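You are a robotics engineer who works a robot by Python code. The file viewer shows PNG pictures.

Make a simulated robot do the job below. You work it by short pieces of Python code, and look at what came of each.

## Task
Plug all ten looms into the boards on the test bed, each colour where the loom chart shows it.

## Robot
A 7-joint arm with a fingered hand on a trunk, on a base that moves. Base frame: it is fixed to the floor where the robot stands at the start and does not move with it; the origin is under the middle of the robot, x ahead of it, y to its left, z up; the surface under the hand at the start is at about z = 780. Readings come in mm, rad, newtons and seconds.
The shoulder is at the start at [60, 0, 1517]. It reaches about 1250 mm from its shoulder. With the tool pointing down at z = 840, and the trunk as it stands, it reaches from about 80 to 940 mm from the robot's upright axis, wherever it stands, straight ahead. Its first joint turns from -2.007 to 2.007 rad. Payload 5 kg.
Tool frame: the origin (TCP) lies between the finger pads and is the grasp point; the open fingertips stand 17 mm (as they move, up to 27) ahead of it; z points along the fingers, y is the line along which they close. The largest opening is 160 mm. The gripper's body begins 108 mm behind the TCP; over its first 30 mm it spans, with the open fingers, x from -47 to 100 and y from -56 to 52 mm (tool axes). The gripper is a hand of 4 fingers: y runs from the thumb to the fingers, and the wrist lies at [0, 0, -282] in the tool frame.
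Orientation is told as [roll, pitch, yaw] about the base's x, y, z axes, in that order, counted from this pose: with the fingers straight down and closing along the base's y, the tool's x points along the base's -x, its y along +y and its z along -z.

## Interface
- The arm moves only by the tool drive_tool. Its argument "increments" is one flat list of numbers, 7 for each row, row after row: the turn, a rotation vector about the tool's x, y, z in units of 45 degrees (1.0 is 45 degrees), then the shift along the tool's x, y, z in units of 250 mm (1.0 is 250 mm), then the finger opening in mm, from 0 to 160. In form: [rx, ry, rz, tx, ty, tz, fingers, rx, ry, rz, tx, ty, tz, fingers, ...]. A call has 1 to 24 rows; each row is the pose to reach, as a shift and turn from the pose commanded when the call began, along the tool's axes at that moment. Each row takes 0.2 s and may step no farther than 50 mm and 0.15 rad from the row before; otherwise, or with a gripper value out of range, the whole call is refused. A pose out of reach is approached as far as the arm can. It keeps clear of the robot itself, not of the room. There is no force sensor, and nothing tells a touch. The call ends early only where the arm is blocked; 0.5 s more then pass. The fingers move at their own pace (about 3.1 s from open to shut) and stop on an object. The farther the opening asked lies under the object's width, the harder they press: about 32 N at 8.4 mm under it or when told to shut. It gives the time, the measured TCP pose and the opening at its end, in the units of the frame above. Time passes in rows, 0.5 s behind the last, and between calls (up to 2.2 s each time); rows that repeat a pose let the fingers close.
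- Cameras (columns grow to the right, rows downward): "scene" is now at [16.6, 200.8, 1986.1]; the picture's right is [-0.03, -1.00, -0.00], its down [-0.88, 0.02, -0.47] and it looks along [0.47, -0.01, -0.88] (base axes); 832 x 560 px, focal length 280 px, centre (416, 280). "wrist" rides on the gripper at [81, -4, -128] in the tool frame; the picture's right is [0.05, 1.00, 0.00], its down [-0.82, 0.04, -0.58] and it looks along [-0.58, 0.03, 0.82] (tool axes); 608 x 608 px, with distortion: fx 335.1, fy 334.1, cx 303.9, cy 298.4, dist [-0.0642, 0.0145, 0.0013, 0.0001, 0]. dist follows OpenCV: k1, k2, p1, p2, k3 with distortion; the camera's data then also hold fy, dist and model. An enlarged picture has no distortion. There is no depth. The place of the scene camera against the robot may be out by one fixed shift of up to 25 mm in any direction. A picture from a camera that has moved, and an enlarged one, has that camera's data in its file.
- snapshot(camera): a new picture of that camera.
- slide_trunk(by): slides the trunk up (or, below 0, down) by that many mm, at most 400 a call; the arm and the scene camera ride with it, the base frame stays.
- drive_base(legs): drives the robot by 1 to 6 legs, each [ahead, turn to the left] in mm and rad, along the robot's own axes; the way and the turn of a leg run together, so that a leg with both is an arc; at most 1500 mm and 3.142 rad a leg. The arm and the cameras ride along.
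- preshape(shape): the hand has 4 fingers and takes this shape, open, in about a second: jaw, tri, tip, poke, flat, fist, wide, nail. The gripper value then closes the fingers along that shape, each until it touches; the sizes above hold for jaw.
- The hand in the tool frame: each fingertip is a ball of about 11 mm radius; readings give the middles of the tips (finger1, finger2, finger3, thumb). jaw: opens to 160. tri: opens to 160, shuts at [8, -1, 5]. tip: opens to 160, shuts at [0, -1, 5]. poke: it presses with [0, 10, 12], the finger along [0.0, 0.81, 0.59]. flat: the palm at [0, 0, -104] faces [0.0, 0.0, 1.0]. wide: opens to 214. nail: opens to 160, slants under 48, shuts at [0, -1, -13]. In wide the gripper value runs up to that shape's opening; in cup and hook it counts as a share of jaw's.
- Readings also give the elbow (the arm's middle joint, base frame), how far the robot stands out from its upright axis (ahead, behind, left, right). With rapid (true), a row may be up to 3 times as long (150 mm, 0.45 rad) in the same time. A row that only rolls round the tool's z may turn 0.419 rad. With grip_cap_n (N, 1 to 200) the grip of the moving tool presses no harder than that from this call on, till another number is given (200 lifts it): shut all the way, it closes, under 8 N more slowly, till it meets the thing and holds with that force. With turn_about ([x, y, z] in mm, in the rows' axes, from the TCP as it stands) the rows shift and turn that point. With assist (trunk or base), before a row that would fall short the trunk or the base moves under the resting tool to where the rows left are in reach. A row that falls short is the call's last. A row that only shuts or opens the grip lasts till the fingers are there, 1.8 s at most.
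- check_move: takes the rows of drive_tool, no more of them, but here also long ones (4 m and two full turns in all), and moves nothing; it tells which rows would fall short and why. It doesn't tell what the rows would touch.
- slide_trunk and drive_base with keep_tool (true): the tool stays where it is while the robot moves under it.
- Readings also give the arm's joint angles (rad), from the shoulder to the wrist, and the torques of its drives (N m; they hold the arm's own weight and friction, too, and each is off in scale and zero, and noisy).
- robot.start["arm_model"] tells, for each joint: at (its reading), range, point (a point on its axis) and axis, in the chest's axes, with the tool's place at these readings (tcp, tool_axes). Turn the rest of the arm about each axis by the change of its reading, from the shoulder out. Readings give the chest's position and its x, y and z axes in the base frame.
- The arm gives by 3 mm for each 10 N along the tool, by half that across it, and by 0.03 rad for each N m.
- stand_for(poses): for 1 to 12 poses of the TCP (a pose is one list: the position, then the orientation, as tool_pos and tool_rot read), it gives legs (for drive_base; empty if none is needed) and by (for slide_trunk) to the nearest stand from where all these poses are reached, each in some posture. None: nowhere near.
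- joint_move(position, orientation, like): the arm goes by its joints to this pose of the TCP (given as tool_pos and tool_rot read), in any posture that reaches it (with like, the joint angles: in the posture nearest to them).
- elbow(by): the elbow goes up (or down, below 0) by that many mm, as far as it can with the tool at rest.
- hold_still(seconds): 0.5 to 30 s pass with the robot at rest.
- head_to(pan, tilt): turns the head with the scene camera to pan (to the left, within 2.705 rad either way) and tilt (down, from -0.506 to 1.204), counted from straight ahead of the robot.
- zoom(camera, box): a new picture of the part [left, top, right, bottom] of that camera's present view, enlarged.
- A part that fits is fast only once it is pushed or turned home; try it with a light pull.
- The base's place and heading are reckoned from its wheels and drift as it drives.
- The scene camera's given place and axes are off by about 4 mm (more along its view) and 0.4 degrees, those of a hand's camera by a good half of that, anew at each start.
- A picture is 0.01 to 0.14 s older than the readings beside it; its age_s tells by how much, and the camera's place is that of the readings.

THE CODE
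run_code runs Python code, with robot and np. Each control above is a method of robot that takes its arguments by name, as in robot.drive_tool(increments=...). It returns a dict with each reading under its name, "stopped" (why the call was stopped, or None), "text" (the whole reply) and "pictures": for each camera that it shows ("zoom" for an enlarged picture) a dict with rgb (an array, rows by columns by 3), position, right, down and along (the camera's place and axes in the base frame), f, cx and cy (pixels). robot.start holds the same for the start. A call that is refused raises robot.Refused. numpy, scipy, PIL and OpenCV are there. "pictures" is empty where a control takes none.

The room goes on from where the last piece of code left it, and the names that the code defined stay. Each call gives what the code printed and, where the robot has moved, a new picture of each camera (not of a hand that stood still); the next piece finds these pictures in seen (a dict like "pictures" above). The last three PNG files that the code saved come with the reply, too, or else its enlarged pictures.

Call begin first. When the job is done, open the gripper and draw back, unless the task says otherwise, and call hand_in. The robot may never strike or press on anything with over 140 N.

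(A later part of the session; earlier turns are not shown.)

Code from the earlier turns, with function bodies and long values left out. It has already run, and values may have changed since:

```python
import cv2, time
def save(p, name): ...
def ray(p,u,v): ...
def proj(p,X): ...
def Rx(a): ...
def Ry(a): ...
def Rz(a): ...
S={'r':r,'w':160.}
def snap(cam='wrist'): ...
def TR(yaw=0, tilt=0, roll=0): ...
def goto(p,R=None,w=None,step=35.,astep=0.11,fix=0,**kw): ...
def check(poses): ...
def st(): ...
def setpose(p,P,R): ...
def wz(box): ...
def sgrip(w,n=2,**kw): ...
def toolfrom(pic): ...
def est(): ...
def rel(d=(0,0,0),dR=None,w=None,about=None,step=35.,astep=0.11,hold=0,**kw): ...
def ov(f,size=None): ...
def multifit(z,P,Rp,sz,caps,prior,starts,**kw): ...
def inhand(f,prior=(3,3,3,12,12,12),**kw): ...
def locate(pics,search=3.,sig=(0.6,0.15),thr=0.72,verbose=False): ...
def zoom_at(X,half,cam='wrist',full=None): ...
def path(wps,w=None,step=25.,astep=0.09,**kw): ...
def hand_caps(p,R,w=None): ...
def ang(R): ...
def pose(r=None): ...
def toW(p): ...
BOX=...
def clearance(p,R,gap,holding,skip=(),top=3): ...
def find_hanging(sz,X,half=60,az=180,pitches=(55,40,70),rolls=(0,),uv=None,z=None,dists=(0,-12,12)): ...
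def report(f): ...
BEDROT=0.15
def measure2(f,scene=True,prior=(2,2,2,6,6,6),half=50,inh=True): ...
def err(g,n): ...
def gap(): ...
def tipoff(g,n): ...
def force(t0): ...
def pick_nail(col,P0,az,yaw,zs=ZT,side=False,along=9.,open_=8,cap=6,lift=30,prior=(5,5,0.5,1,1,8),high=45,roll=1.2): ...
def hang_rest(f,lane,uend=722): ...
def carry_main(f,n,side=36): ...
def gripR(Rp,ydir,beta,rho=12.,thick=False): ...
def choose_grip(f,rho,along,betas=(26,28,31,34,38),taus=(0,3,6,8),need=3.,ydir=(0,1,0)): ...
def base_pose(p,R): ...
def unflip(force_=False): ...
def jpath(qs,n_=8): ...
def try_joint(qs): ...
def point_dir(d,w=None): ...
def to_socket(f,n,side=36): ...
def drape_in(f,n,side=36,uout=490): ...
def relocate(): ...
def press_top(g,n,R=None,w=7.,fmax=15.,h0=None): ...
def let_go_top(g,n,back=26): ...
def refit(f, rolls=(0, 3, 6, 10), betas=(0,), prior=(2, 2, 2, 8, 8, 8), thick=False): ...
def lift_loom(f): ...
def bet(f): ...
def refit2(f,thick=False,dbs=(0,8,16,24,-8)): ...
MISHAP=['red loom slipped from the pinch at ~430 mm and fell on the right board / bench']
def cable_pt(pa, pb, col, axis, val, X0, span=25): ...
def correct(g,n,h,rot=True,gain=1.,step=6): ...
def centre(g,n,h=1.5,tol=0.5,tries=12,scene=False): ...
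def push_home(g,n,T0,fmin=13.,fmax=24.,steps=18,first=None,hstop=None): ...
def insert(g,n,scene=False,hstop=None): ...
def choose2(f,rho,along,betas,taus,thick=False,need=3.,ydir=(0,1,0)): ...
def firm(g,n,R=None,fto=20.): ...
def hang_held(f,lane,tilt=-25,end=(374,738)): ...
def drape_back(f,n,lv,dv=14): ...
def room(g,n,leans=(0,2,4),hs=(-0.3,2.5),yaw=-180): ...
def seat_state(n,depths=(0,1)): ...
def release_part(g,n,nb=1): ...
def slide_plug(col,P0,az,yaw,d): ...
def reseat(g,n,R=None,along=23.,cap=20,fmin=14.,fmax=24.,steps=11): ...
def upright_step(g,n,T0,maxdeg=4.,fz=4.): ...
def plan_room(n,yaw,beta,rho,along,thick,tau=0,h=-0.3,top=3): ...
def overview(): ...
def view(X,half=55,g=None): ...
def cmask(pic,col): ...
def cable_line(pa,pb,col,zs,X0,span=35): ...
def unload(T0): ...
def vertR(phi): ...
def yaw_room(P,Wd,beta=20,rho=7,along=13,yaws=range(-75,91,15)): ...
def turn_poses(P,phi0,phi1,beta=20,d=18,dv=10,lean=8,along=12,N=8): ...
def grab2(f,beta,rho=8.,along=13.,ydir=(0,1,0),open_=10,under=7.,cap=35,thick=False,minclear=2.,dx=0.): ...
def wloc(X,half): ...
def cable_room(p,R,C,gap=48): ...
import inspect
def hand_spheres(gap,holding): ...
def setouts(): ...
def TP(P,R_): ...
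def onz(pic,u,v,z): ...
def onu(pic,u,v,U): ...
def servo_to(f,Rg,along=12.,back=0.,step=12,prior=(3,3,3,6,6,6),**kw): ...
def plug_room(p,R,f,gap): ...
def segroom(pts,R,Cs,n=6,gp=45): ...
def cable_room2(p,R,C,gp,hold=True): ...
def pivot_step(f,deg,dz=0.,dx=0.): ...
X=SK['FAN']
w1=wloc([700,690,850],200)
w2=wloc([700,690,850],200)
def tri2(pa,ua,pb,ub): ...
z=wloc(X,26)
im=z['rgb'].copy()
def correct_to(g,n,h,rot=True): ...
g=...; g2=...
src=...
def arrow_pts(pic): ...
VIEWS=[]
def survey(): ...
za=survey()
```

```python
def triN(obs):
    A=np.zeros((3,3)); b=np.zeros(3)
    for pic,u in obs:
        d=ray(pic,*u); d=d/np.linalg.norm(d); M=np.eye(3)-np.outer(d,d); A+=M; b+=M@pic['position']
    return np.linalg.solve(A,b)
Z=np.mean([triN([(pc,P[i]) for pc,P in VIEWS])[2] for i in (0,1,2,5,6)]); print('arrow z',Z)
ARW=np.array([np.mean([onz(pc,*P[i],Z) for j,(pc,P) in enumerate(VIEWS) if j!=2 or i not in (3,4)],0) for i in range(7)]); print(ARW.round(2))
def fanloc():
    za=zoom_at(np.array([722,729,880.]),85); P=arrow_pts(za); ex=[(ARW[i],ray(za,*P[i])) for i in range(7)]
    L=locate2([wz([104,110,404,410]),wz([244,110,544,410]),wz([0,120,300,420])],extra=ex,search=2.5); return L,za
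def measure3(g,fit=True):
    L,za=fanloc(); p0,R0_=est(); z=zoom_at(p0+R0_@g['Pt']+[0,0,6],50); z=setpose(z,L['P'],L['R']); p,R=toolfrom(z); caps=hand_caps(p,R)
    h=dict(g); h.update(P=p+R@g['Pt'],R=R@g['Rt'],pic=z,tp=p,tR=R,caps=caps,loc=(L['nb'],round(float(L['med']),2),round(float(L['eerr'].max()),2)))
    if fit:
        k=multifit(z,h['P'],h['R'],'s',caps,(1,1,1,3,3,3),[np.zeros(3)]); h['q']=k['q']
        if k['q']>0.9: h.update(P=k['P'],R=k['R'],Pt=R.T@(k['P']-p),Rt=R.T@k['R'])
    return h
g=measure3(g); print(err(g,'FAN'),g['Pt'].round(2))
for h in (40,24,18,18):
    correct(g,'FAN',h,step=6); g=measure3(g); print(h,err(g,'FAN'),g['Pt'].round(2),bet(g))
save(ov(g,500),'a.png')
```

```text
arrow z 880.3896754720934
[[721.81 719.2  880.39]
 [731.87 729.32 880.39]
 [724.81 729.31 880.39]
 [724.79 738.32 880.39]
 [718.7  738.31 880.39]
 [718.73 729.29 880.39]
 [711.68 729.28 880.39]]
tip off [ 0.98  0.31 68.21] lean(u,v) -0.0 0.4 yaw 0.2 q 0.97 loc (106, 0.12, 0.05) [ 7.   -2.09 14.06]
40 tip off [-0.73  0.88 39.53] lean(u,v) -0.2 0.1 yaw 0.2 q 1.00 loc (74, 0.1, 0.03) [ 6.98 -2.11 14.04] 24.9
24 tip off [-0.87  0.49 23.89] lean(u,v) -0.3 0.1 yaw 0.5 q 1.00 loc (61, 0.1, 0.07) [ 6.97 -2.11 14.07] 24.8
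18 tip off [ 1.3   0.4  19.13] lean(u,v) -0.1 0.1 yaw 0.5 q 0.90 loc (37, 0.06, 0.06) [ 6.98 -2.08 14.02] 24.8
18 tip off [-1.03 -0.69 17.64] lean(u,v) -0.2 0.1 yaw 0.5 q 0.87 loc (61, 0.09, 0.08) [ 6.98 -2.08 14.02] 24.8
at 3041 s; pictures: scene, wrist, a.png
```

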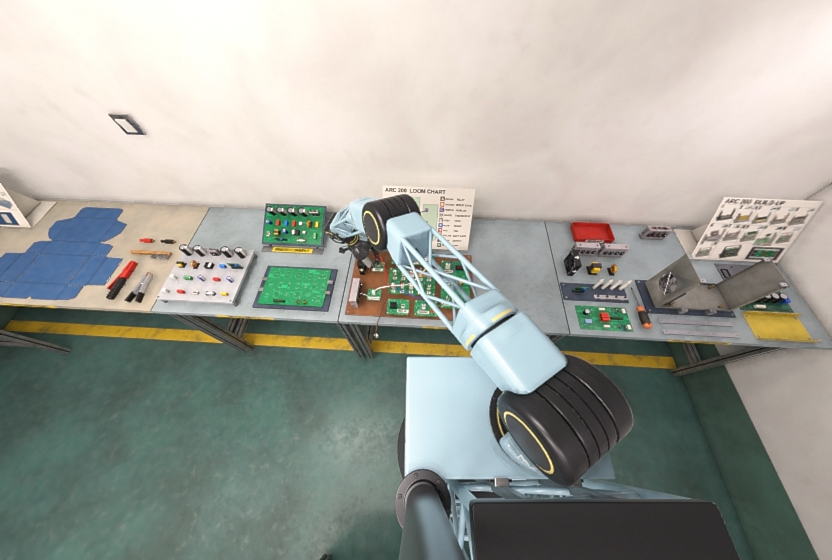

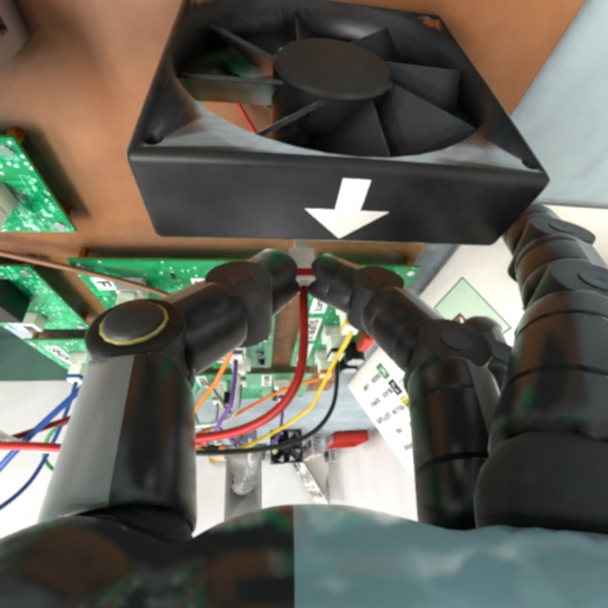

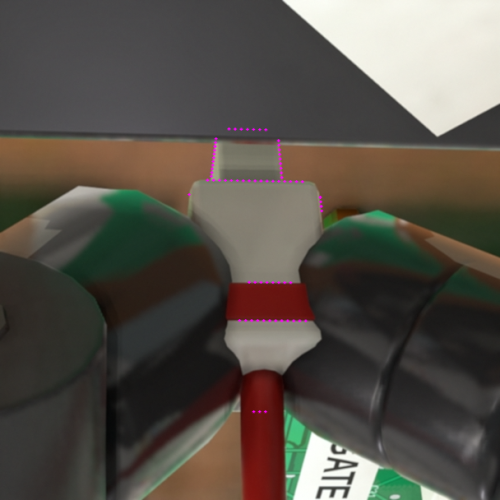

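```python
def centre3(g,h=1.6,tol=0.4,tries=14):
    for i in range(tries):
        d=tipoff(g,'FAN')
        if np.abs(d[:2]).max()<tol and -0.9<d[2]-h<0.8: return g,True
        if d[2]<0.3: rel([0,0,1.5],step=3)
        else: correct(g,'FAN',max(h,d[2]-6) if np.abs(d[:2]).max()>1.2 or d[2]>8 else h,rot=False,gain=0.55)
        g=measure3(g,fit=False); print('  ',err(g,'FAN'))
    return g,False
g,ok=centre3(g); print(ok,clearance(g['tp'],g['tR'],gap(),True,skip=('sFAN','pFAN'),top=2))
view(X+[0,0,20],16,g)
```

```text
tip off [ 0.35 -0.49 10.93] lean(u,v) -0.2 0.1 yaw 0.5 q 0.87 loc (2, 0.01, 0.05)
   tip off [ 0.64 -0.18  6.1 ] lean(u,v) -0.2 0.1 yaw 0.5 q 0.87 loc (49, 0.1, 0.12)
   tip off [ 0.07 -1.57  0.52] lean(u,v) -0.2 0.1 yaw 0.5 q 0.87 loc (45, 0.09, 0.15)
   tip off [ 0.28 -0.51  1.43] lean(u,v) -0.2 0.1 yaw 0.5 q 0.87 loc (42, 0.08, 0.16)
   tip off [-0.47 -0.06  2.17] lean(u,v) -0.1 0.2 yaw 0.5 q 0.87 loc (22, 0.04, 0.08)
   tip off [-0.45  0.19  1.91] lean(u,v) -0.2 0.1 yaw 0.5 q 0.87 loc (33, 0.05, 0.09)
   tip off [-0.33  0.24  1.85] lean(u,v) -0.1 0.1 yaw 0.5 q 0.87 loc (22, 0.04, 0.11)
True [(3.3, 'fan', 'outer+30'), (20.7, 'fanb', 'thumb')]
at 3045 s; pictures: scene, wrist, a.png
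```

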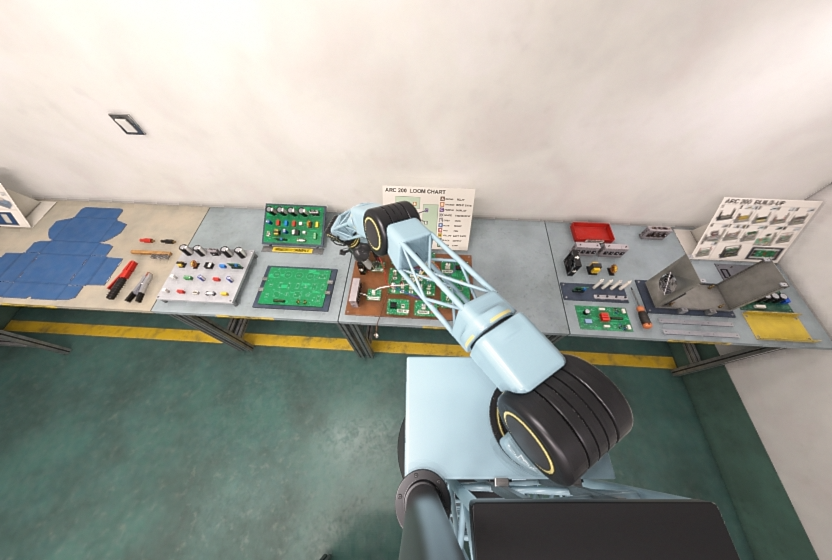

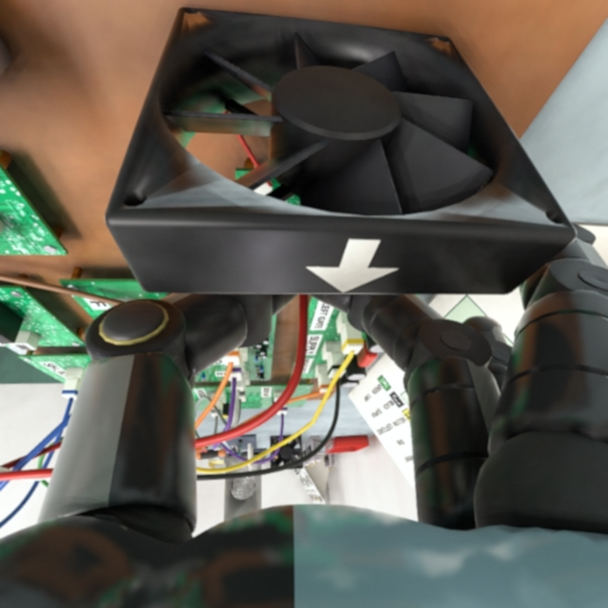

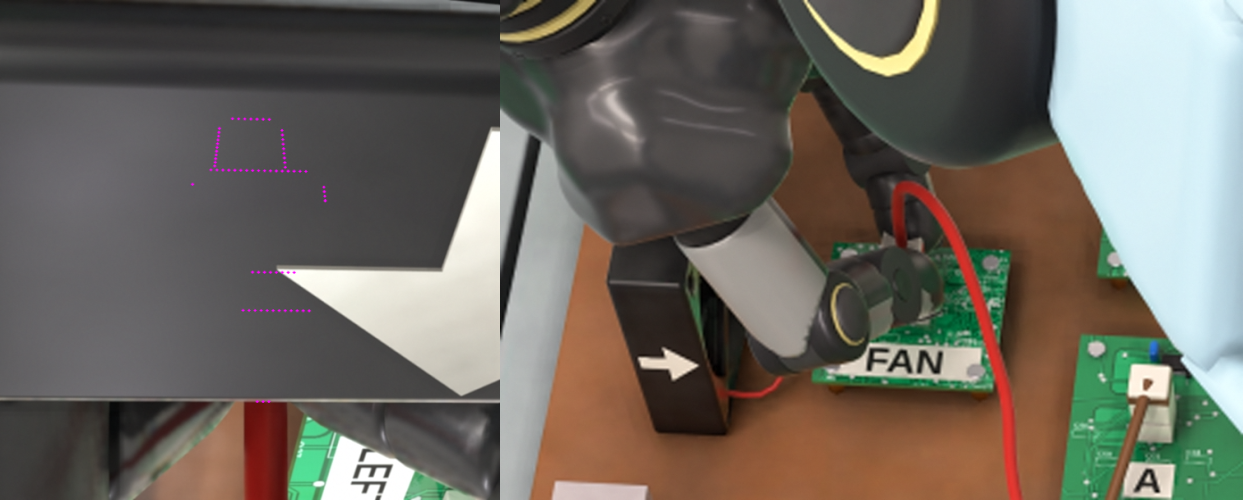

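```python
rel([0,0,1.],Rz(-2)@Rx(3),about=g['Pt']+g['Rt'][:,2]*8,step=3,astep=0.03); g=measure3(g,fit=False); print(err(g,'FAN'))
g,ok=centre3(g,h=1.3); print(ok,clearance(g['tp'],g['tR'],gap(),True,skip=('sFAN','pFAN'),top=1))
T0=S['r']['joint torques']; o0=S['r']['fingertips'][0]
if ok:
    for k in range(5):
        d=tipoff(g,'FAN'); rel([-0.5*d[0],-0.5*d[1],-1.8],step=3); g=measure3(g,fit=False); F=force(T0)
        print(tipoff(g,'FAN').round(2),F.round(1),gap(),S['r']['fingertips'][0],clearance(g['tp'],g['tR'],gap(),True,skip=('sFAN','pFAN'),top=1))
        if tipoff(g,'FAN')[2]<-3.2 or F[2]>9.5: break
save(wz([400,150,608,358]),'b.png'); view(X+[0,0,20],16,g)
```

```text
tip off [-0.7  -0.02  1.97] lean(u,v) -0.2 3.4 yaw -1.7 q 0.87 loc (109, 0.12, 0.11)
   tip off [0.09 0.24 0.21] lean(u,v) 0.2 3.3 yaw -1.7 q 0.87 loc (19, 0.02, 0.03)
   tip off [ 0.26 -0.2   2.38] lean(u,v) 0.2 3.3 yaw -1.7 q 0.87 loc (103, 0.09, 0.07)
   tip off [0.25 0.08 0.84] lean(u,v) 0.2 3.3 yaw -1.7 q 0.87 loc (62, 0.05, 0.11)
True [(7.3, 'fan', 'outer+30')]
[-0.25  0.36 -1.41] [ 0.2 -0.2 -0.9] 22.4 [29.6, 94.9, 5.4] [(5.3, 'fan', 'outer+30')]
[ 0.  -0.4 -2.9] [ 0.3 -0.  -0.3] 22.4 [29.6, 94.9, 5.4] [(4.7, 'fan', 'outer+30')]
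[ 0.23  0.89 -3.04] [ 0.1 -0.9  1.9] 22.4 [29.6, 94.9, 5.4] [(4.4, 'fan', 'outer+30')]
[ 0.42  0.23 -3.66] [-1.1 -1.3  6.1] 22.4 [29.6, 94.9, 5.4] [(4.3, 'fan', 'outer+30')]
at 3054 s; pictures: scene, wrist, b.png, a.png
```

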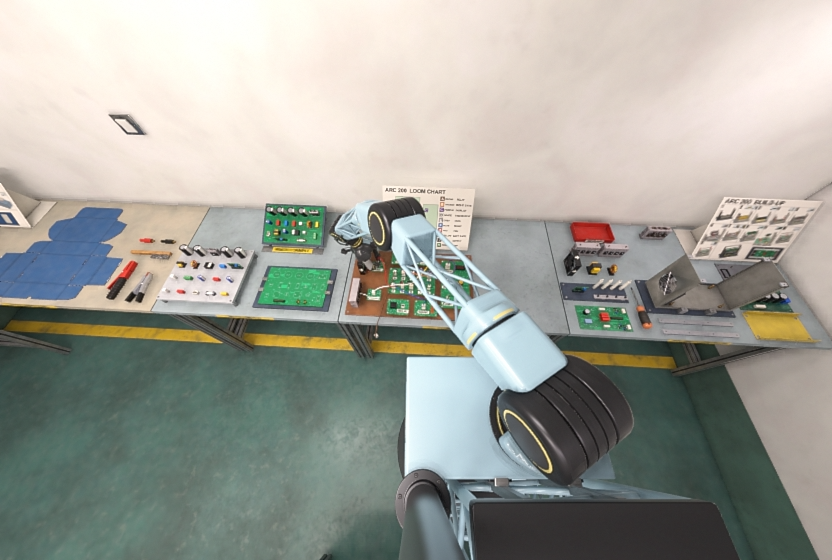

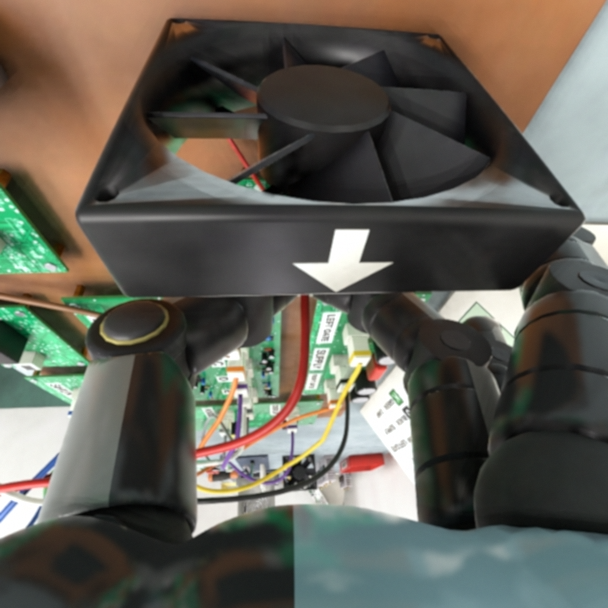

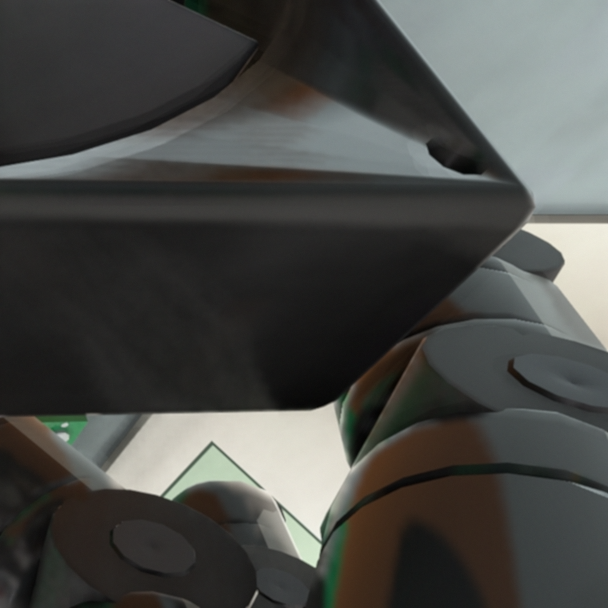

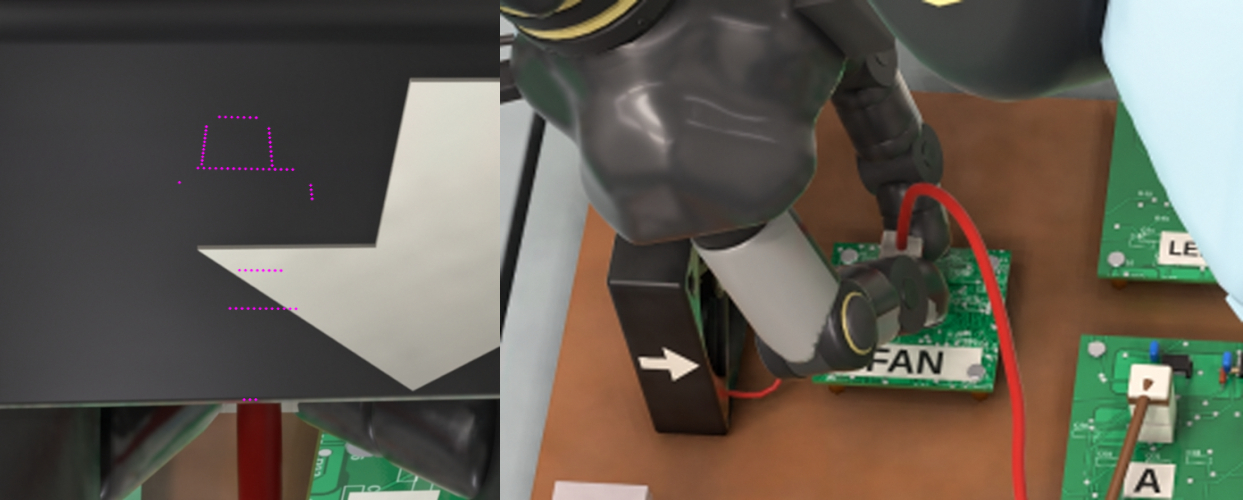

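```python
c=np.array([0,-2,4.3]); R=pose()[1]
rel([0,0.6,-0.3],R@Ry(3)@R.T,about=c,step=3,astep=0.03)
Q=Ry(-5.); g['Rt']=Q@g['Rt']; g['Pt']=c+Q@(g['Pt']-c)
g=measure3(g,fit=False); print(err(g,'FAN'),force(T0).round(1),clearance(g['tp'],g['tR'],gap(),True,skip=('sFAN','pFAN'),top=1))
for k in range(8):
    F=force(T0); pin=g['tp']+g['tR']@c; d=tipoff(g,'FAN')
    rel([np.clip(-0.4*d[0]+0.04*F[0],-.5,.5),np.clip(-0.4*d[1]+0.04*F[1],-.5,.5),-1.7],step=3); g=measure3(g,fit=False); F=force(T0); d=tipoff(g,'FAN')
    cl=clearance(g['tp'],g['tR'],gap(),True,skip=('sFAN','pFAN'),top=1)
    print(d.round(2),'h %.1f'%(d[2]+8),F.round(1),gap(),S['r']['fingertips'][0],cl)
    if F[2]>14.5 or d[2]<-9.6 or cl[0][0]<0: break
view(X+[0,0,20],16,g)
```

```text
tip off [ 0.55 -0.06 -3.97] lean(u,v) 0.2 0.9 yaw -2.1 q 0.87 loc (139, 0.09, 0.08) [-0.6 -2.3  4.7] [(6.6, 'fan', 'outer+30')]
[ 0.34  0.05 -4.73] h 3.3 [-2.2 -2.5  8.3] 22.4 [29.6, 94.9, 5.4] [(6.0, 'fan', 'outer+30')]
[ 0.02 -1.08 -6.29] h 1.7 [-1.  -2.3  9.6] 22.4 [29.6, 94.9, 5.4] [(5.1, 'fan', 'outer+30')]
[-0.18 -1.26 -8.33] h -0.3 [-0.7 -5.  10.4] 22.5 [29.6, 94.9, 5.4] [(3.7, 'fan', 'outer+30')]
[ -0.06  -0.65 -10.23] h -2.2 [-1.3 -4.7  8.6] 22.5 [29.6, 94.9, 5.4] [(2.2, 'fan', 'outer+30')]
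at 3060 s; pictures: scene, wrist, a.png
```

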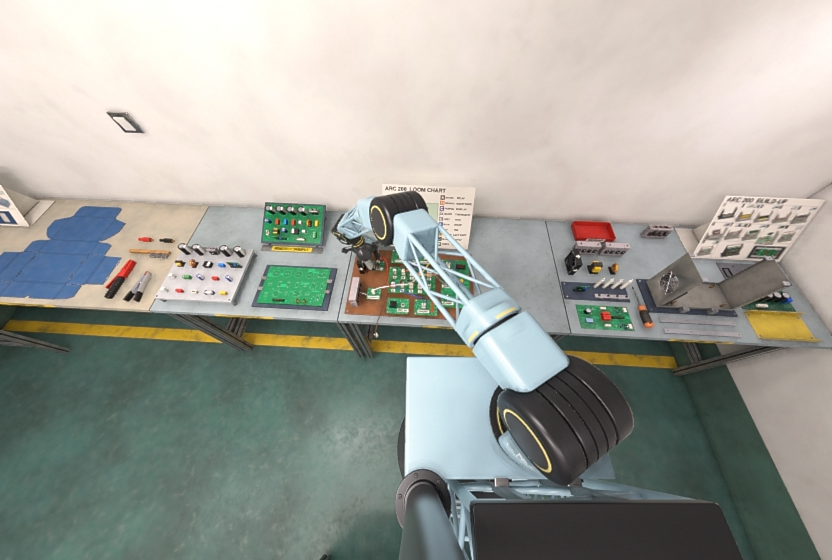

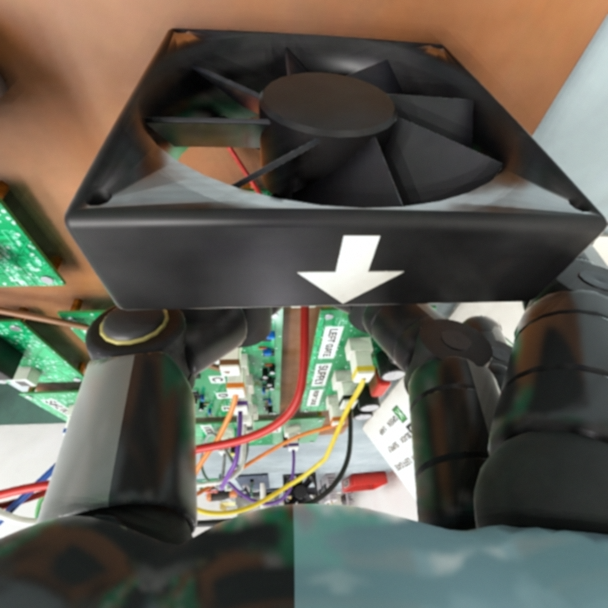

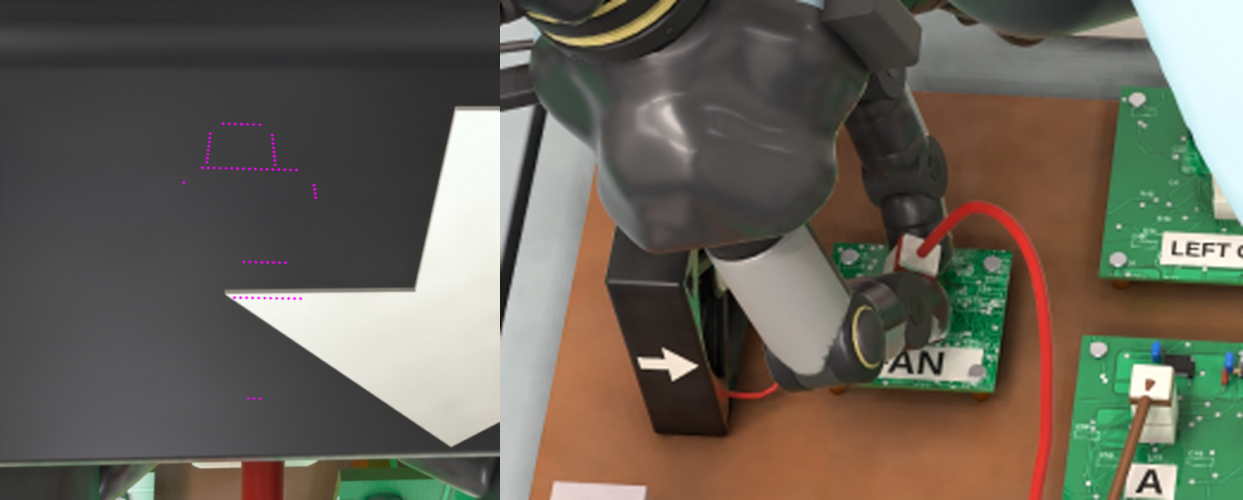

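```python
zs=zoom_at(X+[0,0,20],12,'scene'); L2=locate([zoom_at(X+[-40,-60,0],30,'scene')],search=4,sig=(1.0,0.1),thr=0.62); print(None if L2 is None else (L2['n'],L2['med'],L2['x'].round(2)))
if L2 is not None: zs=setpose(zs,L2['P'],L2['R'])
c_=proj(zs,X+[0,0,20])[0]; print(c_,zs['rgb'].shape,zs['f'])
x0,y0=int(c_[0]-130),int(c_[1]-130); cr=zs['rgb'][max(y0,0):y0+260,max(x0,0):x0+260]; im=cv2.resize(cr,(780,780),interpolation=cv2.INTER_CUBIC)
for h in (0,5):
    Q_=np.array([X+[sx*6,sy*6.5,22+h] for sx,sy in ((1,1),(1,-1),(-1,-1),(-1,1))]); uv=(proj(zs,Q_)-[x0,y0])*3
    cv2.polylines(im,[np.round(uv).astype(np.int32)],True,(255,0,255) if h==0 else (0,255,255),1,cv2.LINE_AA)
save(im,'a.png'); save(wz([244,260,364,380]),'b.png')
```

```text
(92, np.float64(0.05746288798925757), array([ 0.1 , -0.03,  0.19, -0.  , -0.02, -0.01]))
[451.113 287.16 ] (560, 832, 3) 4485.9
at 3060 s; pictures: a.png, b.png
```

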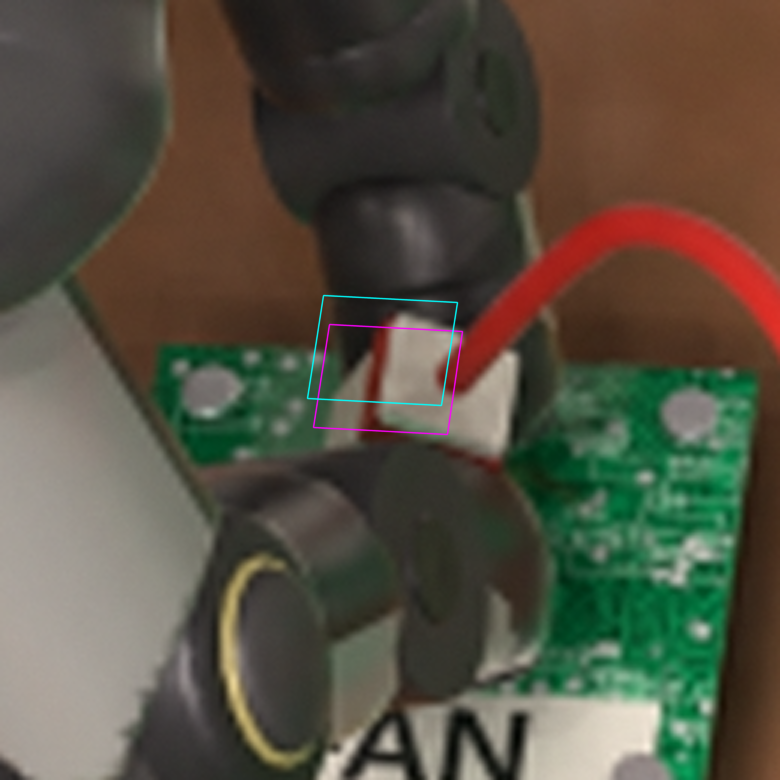

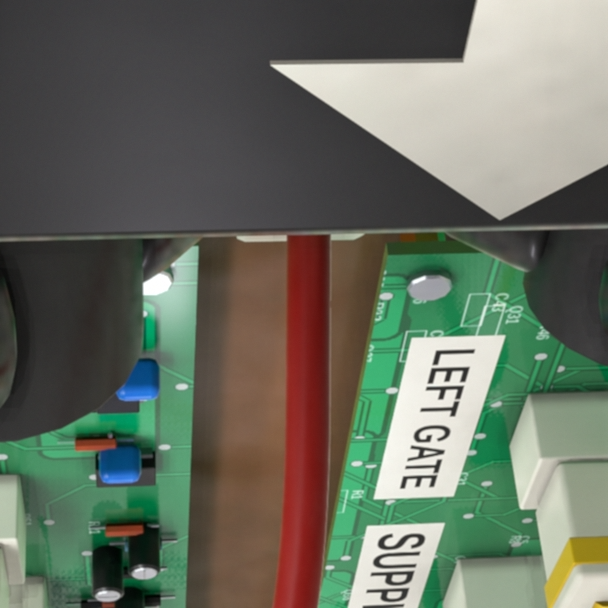

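```python
def fanview(size=520):
    zs=zoom_at(X+[0,0,20],12,'scene'); L2=locate([zoom_at(X+[-40,-60,0],30,'scene')],search=4,sig=(1.0,0.1),thr=0.62)
    if L2 is not None: zs=setpose(zs,L2['P'],L2['R'])
    c_=proj(zs,X+[0,0,20])[0]; x0,y0=max(int(c_[0]-130),0),max(int(c_[1]-130),0); cr=zs['rgb'][y0:y0+260,x0:x0+260]; k=size/260; im=cv2.resize(cr,(size,size),interpolation=cv2.INTER_CUBIC)
    for h in (0,5):
        Q_=np.array([X+[sx*6,sy*6.5,22+h] for sx,sy in ((1,1),(1,-1),(-1,-1),(-1,1))]); uv=(proj(zs,Q_)-[x0,y0])*k
        cv2.polylines(im,[np.round(uv).astype(np.int32)],True,(255,0,255) if h==0 else (0,255,255),1,cv2.LINE_AA)
    return im
ims=[]
for k in range(3):
    rel([0,-0.5,2.8],step=3); g=measure3(g,fit=False); print(tipoff(g,'FAN').round(2),force(T0).round(1),gap()); ims.append(fanview(480))
save(np.hstack(ims),'a.png')
```

```text
[ -0.43  -0.62 -10.16] [-0.  -1.6  2.5] 24.0
[ 0.38 -0.69 -7.29] [ 0.3 -0.3  0.3] 24.0
[-0.72 -1.48 -5.29] [ 0.5 -0.2  0.6] 24.0
at 3065 s; pictures: scene, wrist, a.png
```

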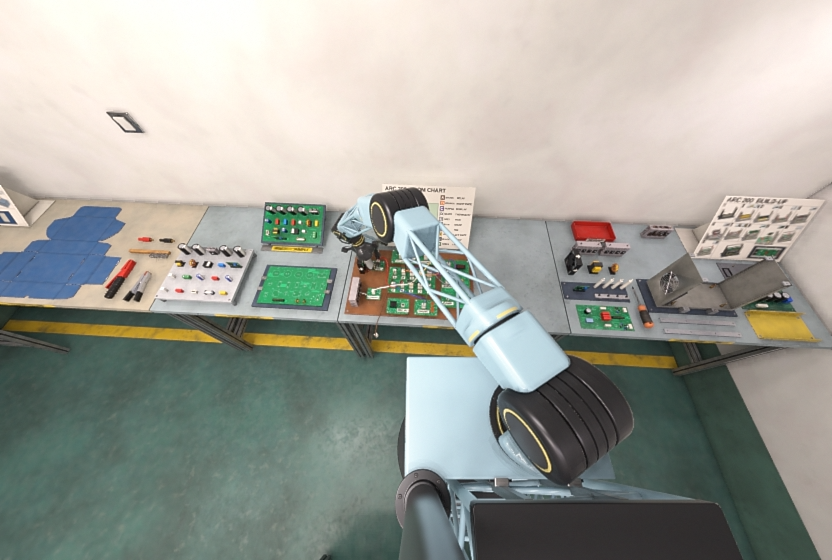

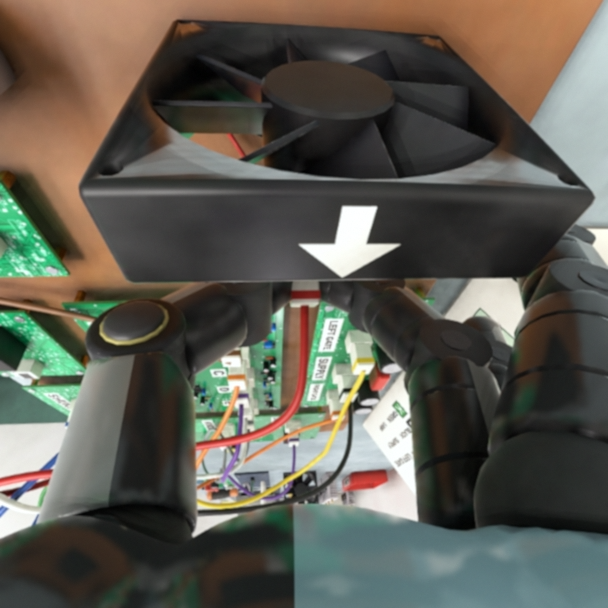

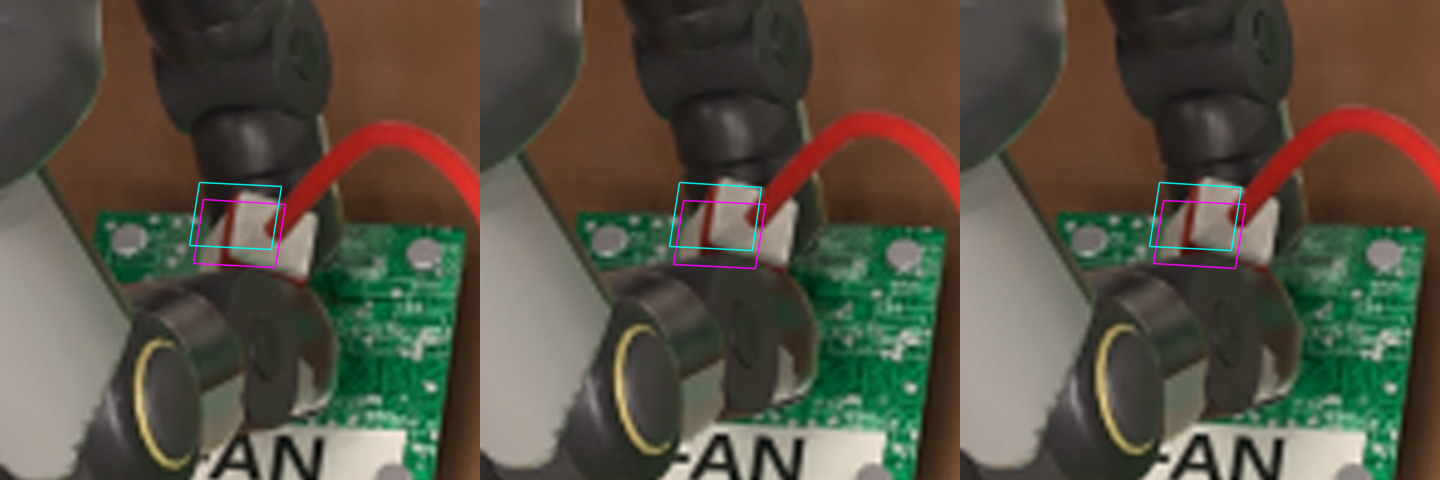

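```python
rel([0,-3,40],step=6); print(force(T0).round(1),gap())
best=None
for db in (15,22,30,38):
  for sl in (0,3):
    h=dict(g); Q=Ry(db); h['Rt']=Q@g['Rt']; h['Pt']=c+Q@(g['Pt']-c)-h['Rt'][:,2]*sl
    k=inhand(h,prior=(3,3,3,8,8,8))
    if best is None or k['q']>best['q']: best=k
f=best; f['Wd']=12.; report(f); print(bet(f),ang(f['R']))
save(np.hstack([ov(f,600),cv2.resize(wz([234,200,374,340])['rgb'],(600,600))]),'a.png')
```

```text
[ 0.5 -0.3  0.3] 24.0
 in hand Pt [ 6.24 -0.88  4.77] nose_t [ 0.732 -0.066  0.678] wid_t [ 0.681  0.081 -0.727] q 0.97 | finger in plug [-10.3  -4.2  -4.5] thumb [13.8 -4.7 -4.2]
47.2 nose [ 0.    0.47 -0.88] pitch 61.7 az 89.7 | wid [0.02 0.88 0.47]
at 3068 s; pictures: scene, wrist, a.png
```

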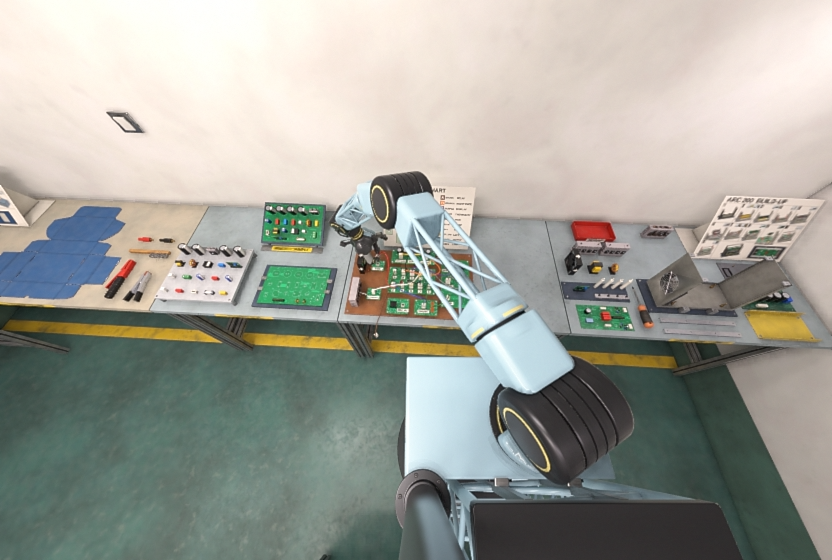

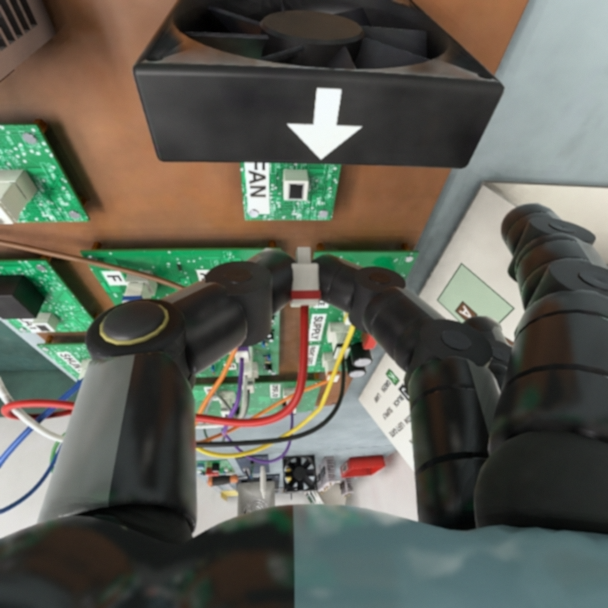

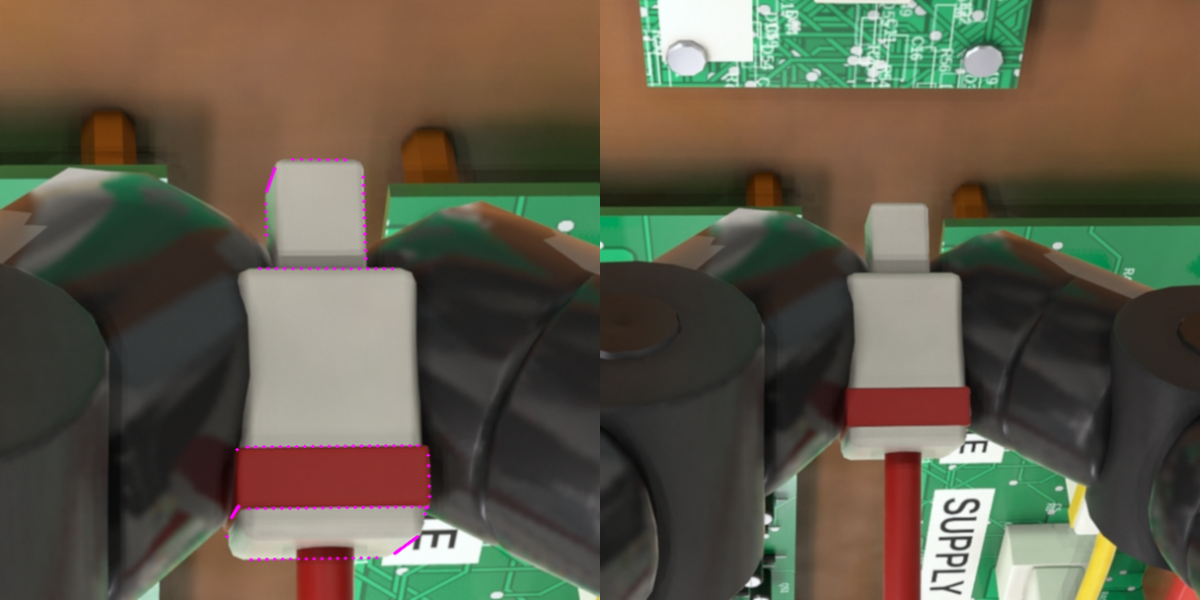

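```python
MISHAP.append('red plug slid and tipped in the pinch on the first try at FAN (not dropped); regripped')
p,R=pose()
r=path([(np.array([700,655,915.]),R),(np.array([650,652,935.]),TR(-88,-22,4)),(np.array([545,668,975.]),TR(-65,-24,4)),(np.array([460,640,950.]),TR(-35,-24,4)),(np.array([400,590,885.]),TR(-10,-24,4))],step=14)
f=refit2(f,True); report(f); print(bet(f),gap()); st()
save(snap('wrist'),'b.png'); view([520,560,850],55)
```

```text
in hand Pt [ 6.31 -0.69  4.8 ] nose_t [ 0.724 -0.078  0.685] wid_t [ 0.69   0.084 -0.719] q 0.98 | finger in plug [-10.5  -4.2  -4.7] thumb [13.2 -4.8 -4.1]
46.6 23.7
t 3075.3 p [399.8 587.9 883.8] z [ 0.416 -0.004 -0.909] y [0.17  0.983 0.074] w 3.8 q [-0.89, 1.199, 0.058, 2.15, 0.764, -0.607, -1.141] trunk 178.0
at 3075 s; pictures: scene, wrist, b.png, a.png
```

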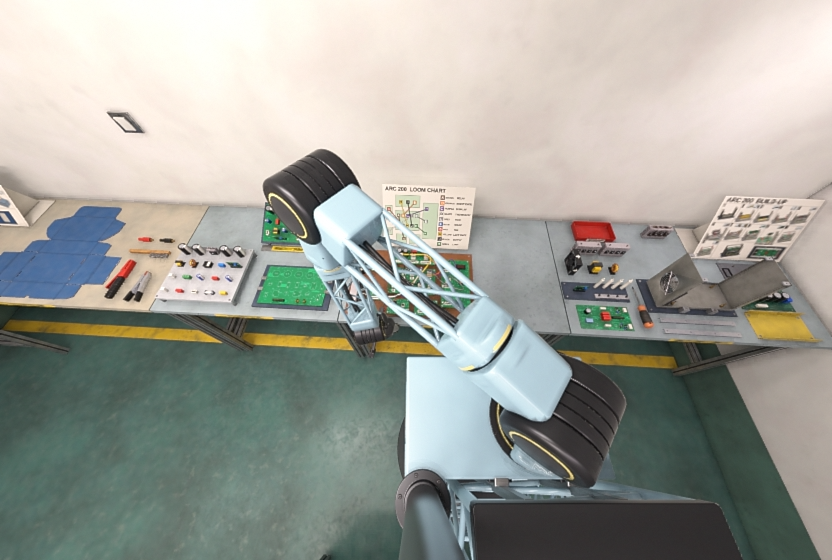

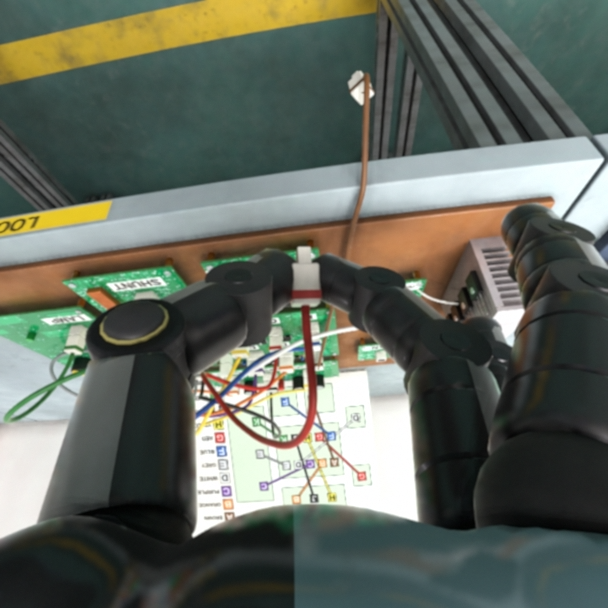

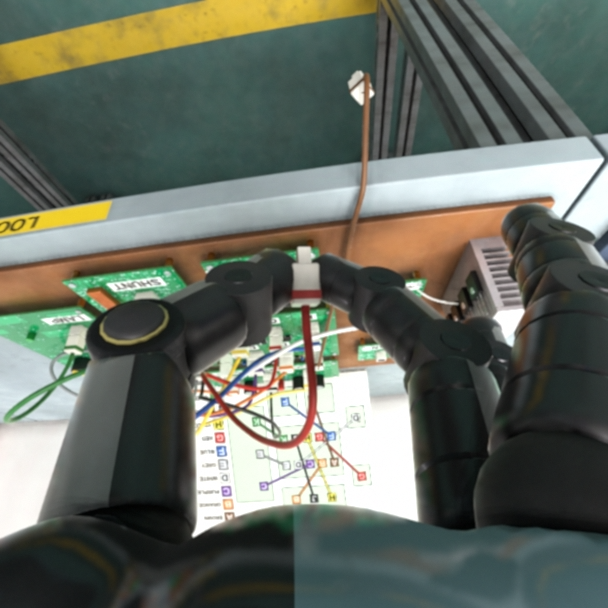

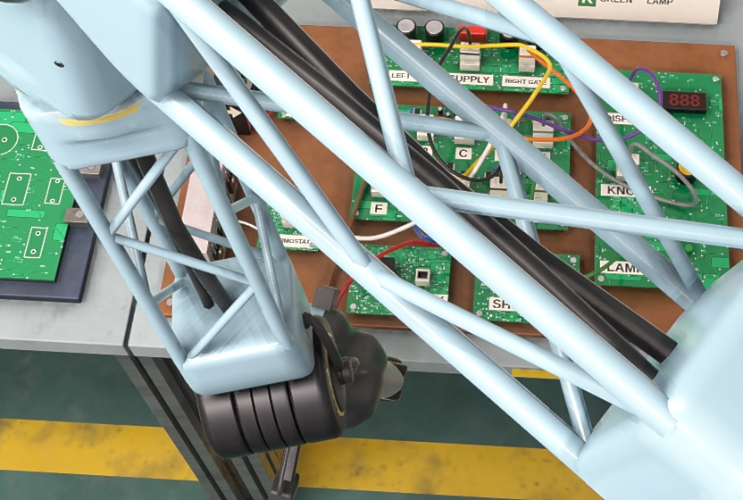

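```python
Rr_=TR(20,-22,2)
wp=[(np.array([385,500,860.]),TR(5,-24,4)),(np.array([378,410,825.]),TR(15,-22,3)),(np.array([380,395,750.]),Rr_),(np.array([392,395,702.]),Rr_)]
print([clearance(q,R_,47,False,top=1)[0] for q,R_ in wp],check(wp)[:30])
r=path(wp,step=12); save(snap('wrist'),'b.png')
sgrip(26,5); p,R=pose()
r=path([(p+R[:,0]*22+[-5,0,5],R),(p+R[:,0]*30+[-10,0,55],R),(np.array([358,410,800.]),TR(0,-16,0))],step=10); st()
z=zoom_at([410,420,680],70); save(z,'a.png')
```

```text
[(80.8, 'bench', 'thumb'), (58.6, 'bench', 'thumb'), (42.7, 'bench', 'thumb'), (33.4, 'bench', 'thumb2')] every row is in reach
fingerti
t 3087.6 p [357.5 409.7 799. ] z [ 0.276  0.005 -0.961] y [0.002 1.    0.006] w 27.3 q [-0.614, 1.414, 0.005, 2.293, 0.244, -0.805, -1.087] trunk 184.0
at 3088 s; pictures: scene, wrist, b.png, a.png
```

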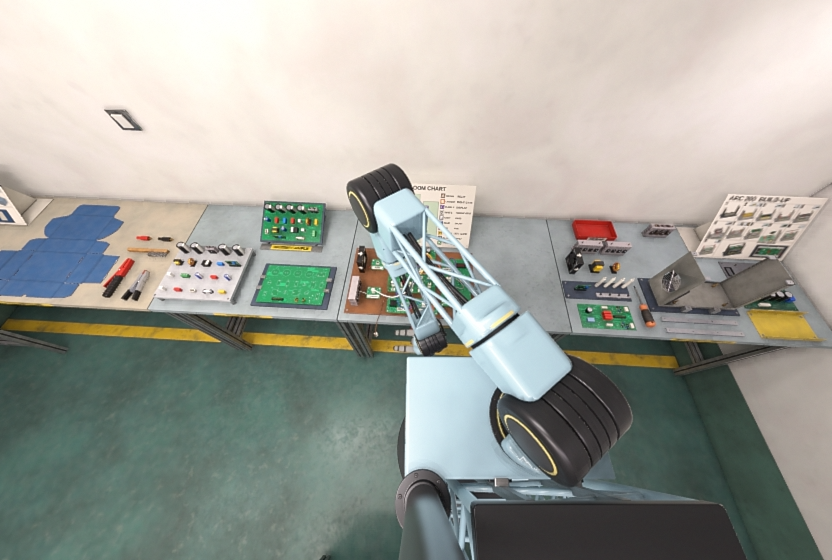

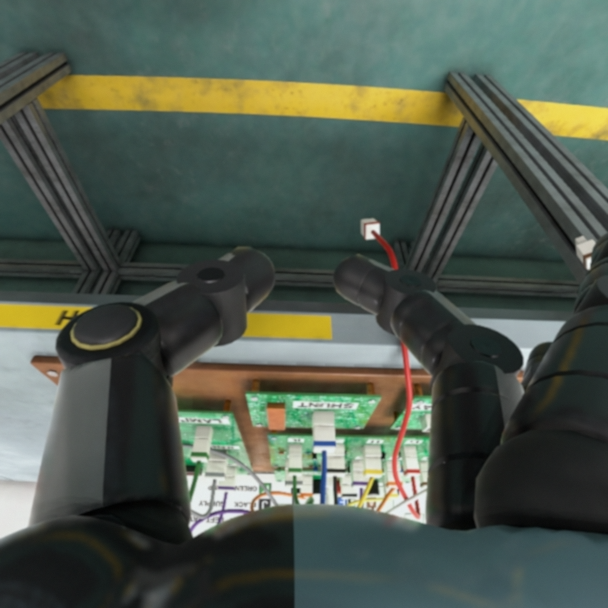

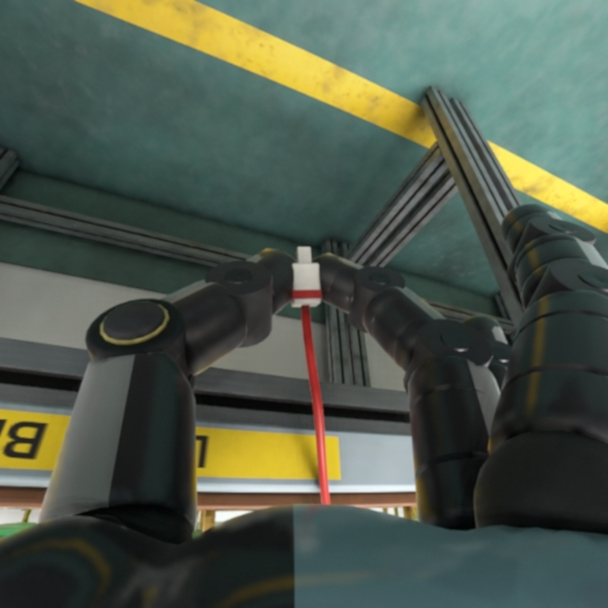

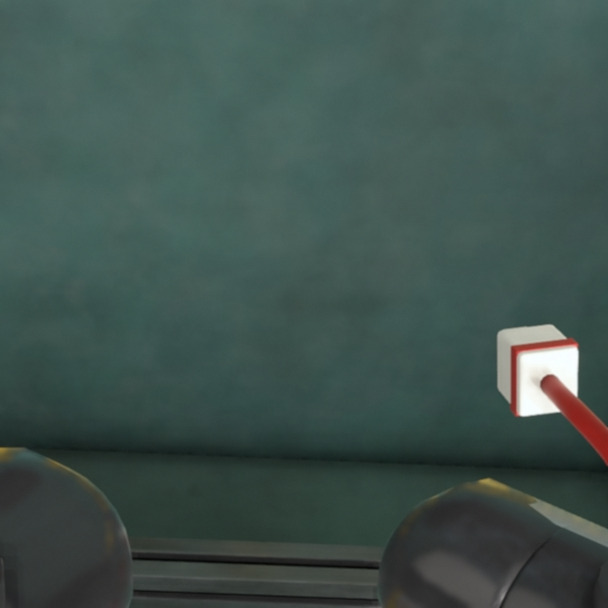

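```python
d_=ray(z,538,370); Xr=z['position']+d_*(670-z['position'][2])/d_[2]; print(Xr.round())
goto([362,460,735],TR(0,-22,0),step=15)
z=zoom_at(Xr,48); res=[]
for az_,pit in ((0,75),(0,60),(-40,70)):
  for ro in (0,90):
    try: res.append(find_hanging('s',Xr,z=z,az=az_,pitches=(pit,),rolls=(ro-az_,),dists=(0,-12,12)))
    except RuntimeError as e: print(e)
fr=max(res,key=lambda f:f['q']); save(ov(fr,600),'a.png'); print(fr['R'].round(2))
```

```text
[429. 470. 670.]
 hanging [445.3 468.9 648.8] nose [ 0.32 -0.12 -0.94] pitch 69.7 az -21.1 | wid [ 0.09 -0.98  0.16] 0.88
 hanging [432.3 468.1 661. ] nose [ 0.37 -0.11 -0.92] pitch 67.3 az -16.6 | wid [-0.92 -0.14 -0.35] 0.93
 hanging [444.6 468.8 649.4] nose [ 0.33 -0.13 -0.94] pitch 69.5 az -21.0 | wid [ 0.09 -0.98  0.16] 0.87
 hanging [432.3 468.1 661. ] nose [ 0.37 -0.11 -0.92] pitch 67.3 az -16.6 | wid [-0.92 -0.14 -0.35] 0.93
 hanging [432.3 468.1 661. ] nose [ 0.37 -0.11 -0.92] pitch 67.3 az -16.6 | wid [-0.92 -0.14 -0.35] 0.93
 hanging [445.6 469.  648.6] nose [ 0.32 -0.13 -0.94] pitch 69.7 az -21.2 | wid [-0.09  0.98 -0.16] 0.89
[[ 0.09 -0.92  0.37]
 [-0.98 -0.14 -0.11]
 [ 0.15 -0.35 -0.92]]
at 3090 s; pictures: scene, wrist, a.png
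```

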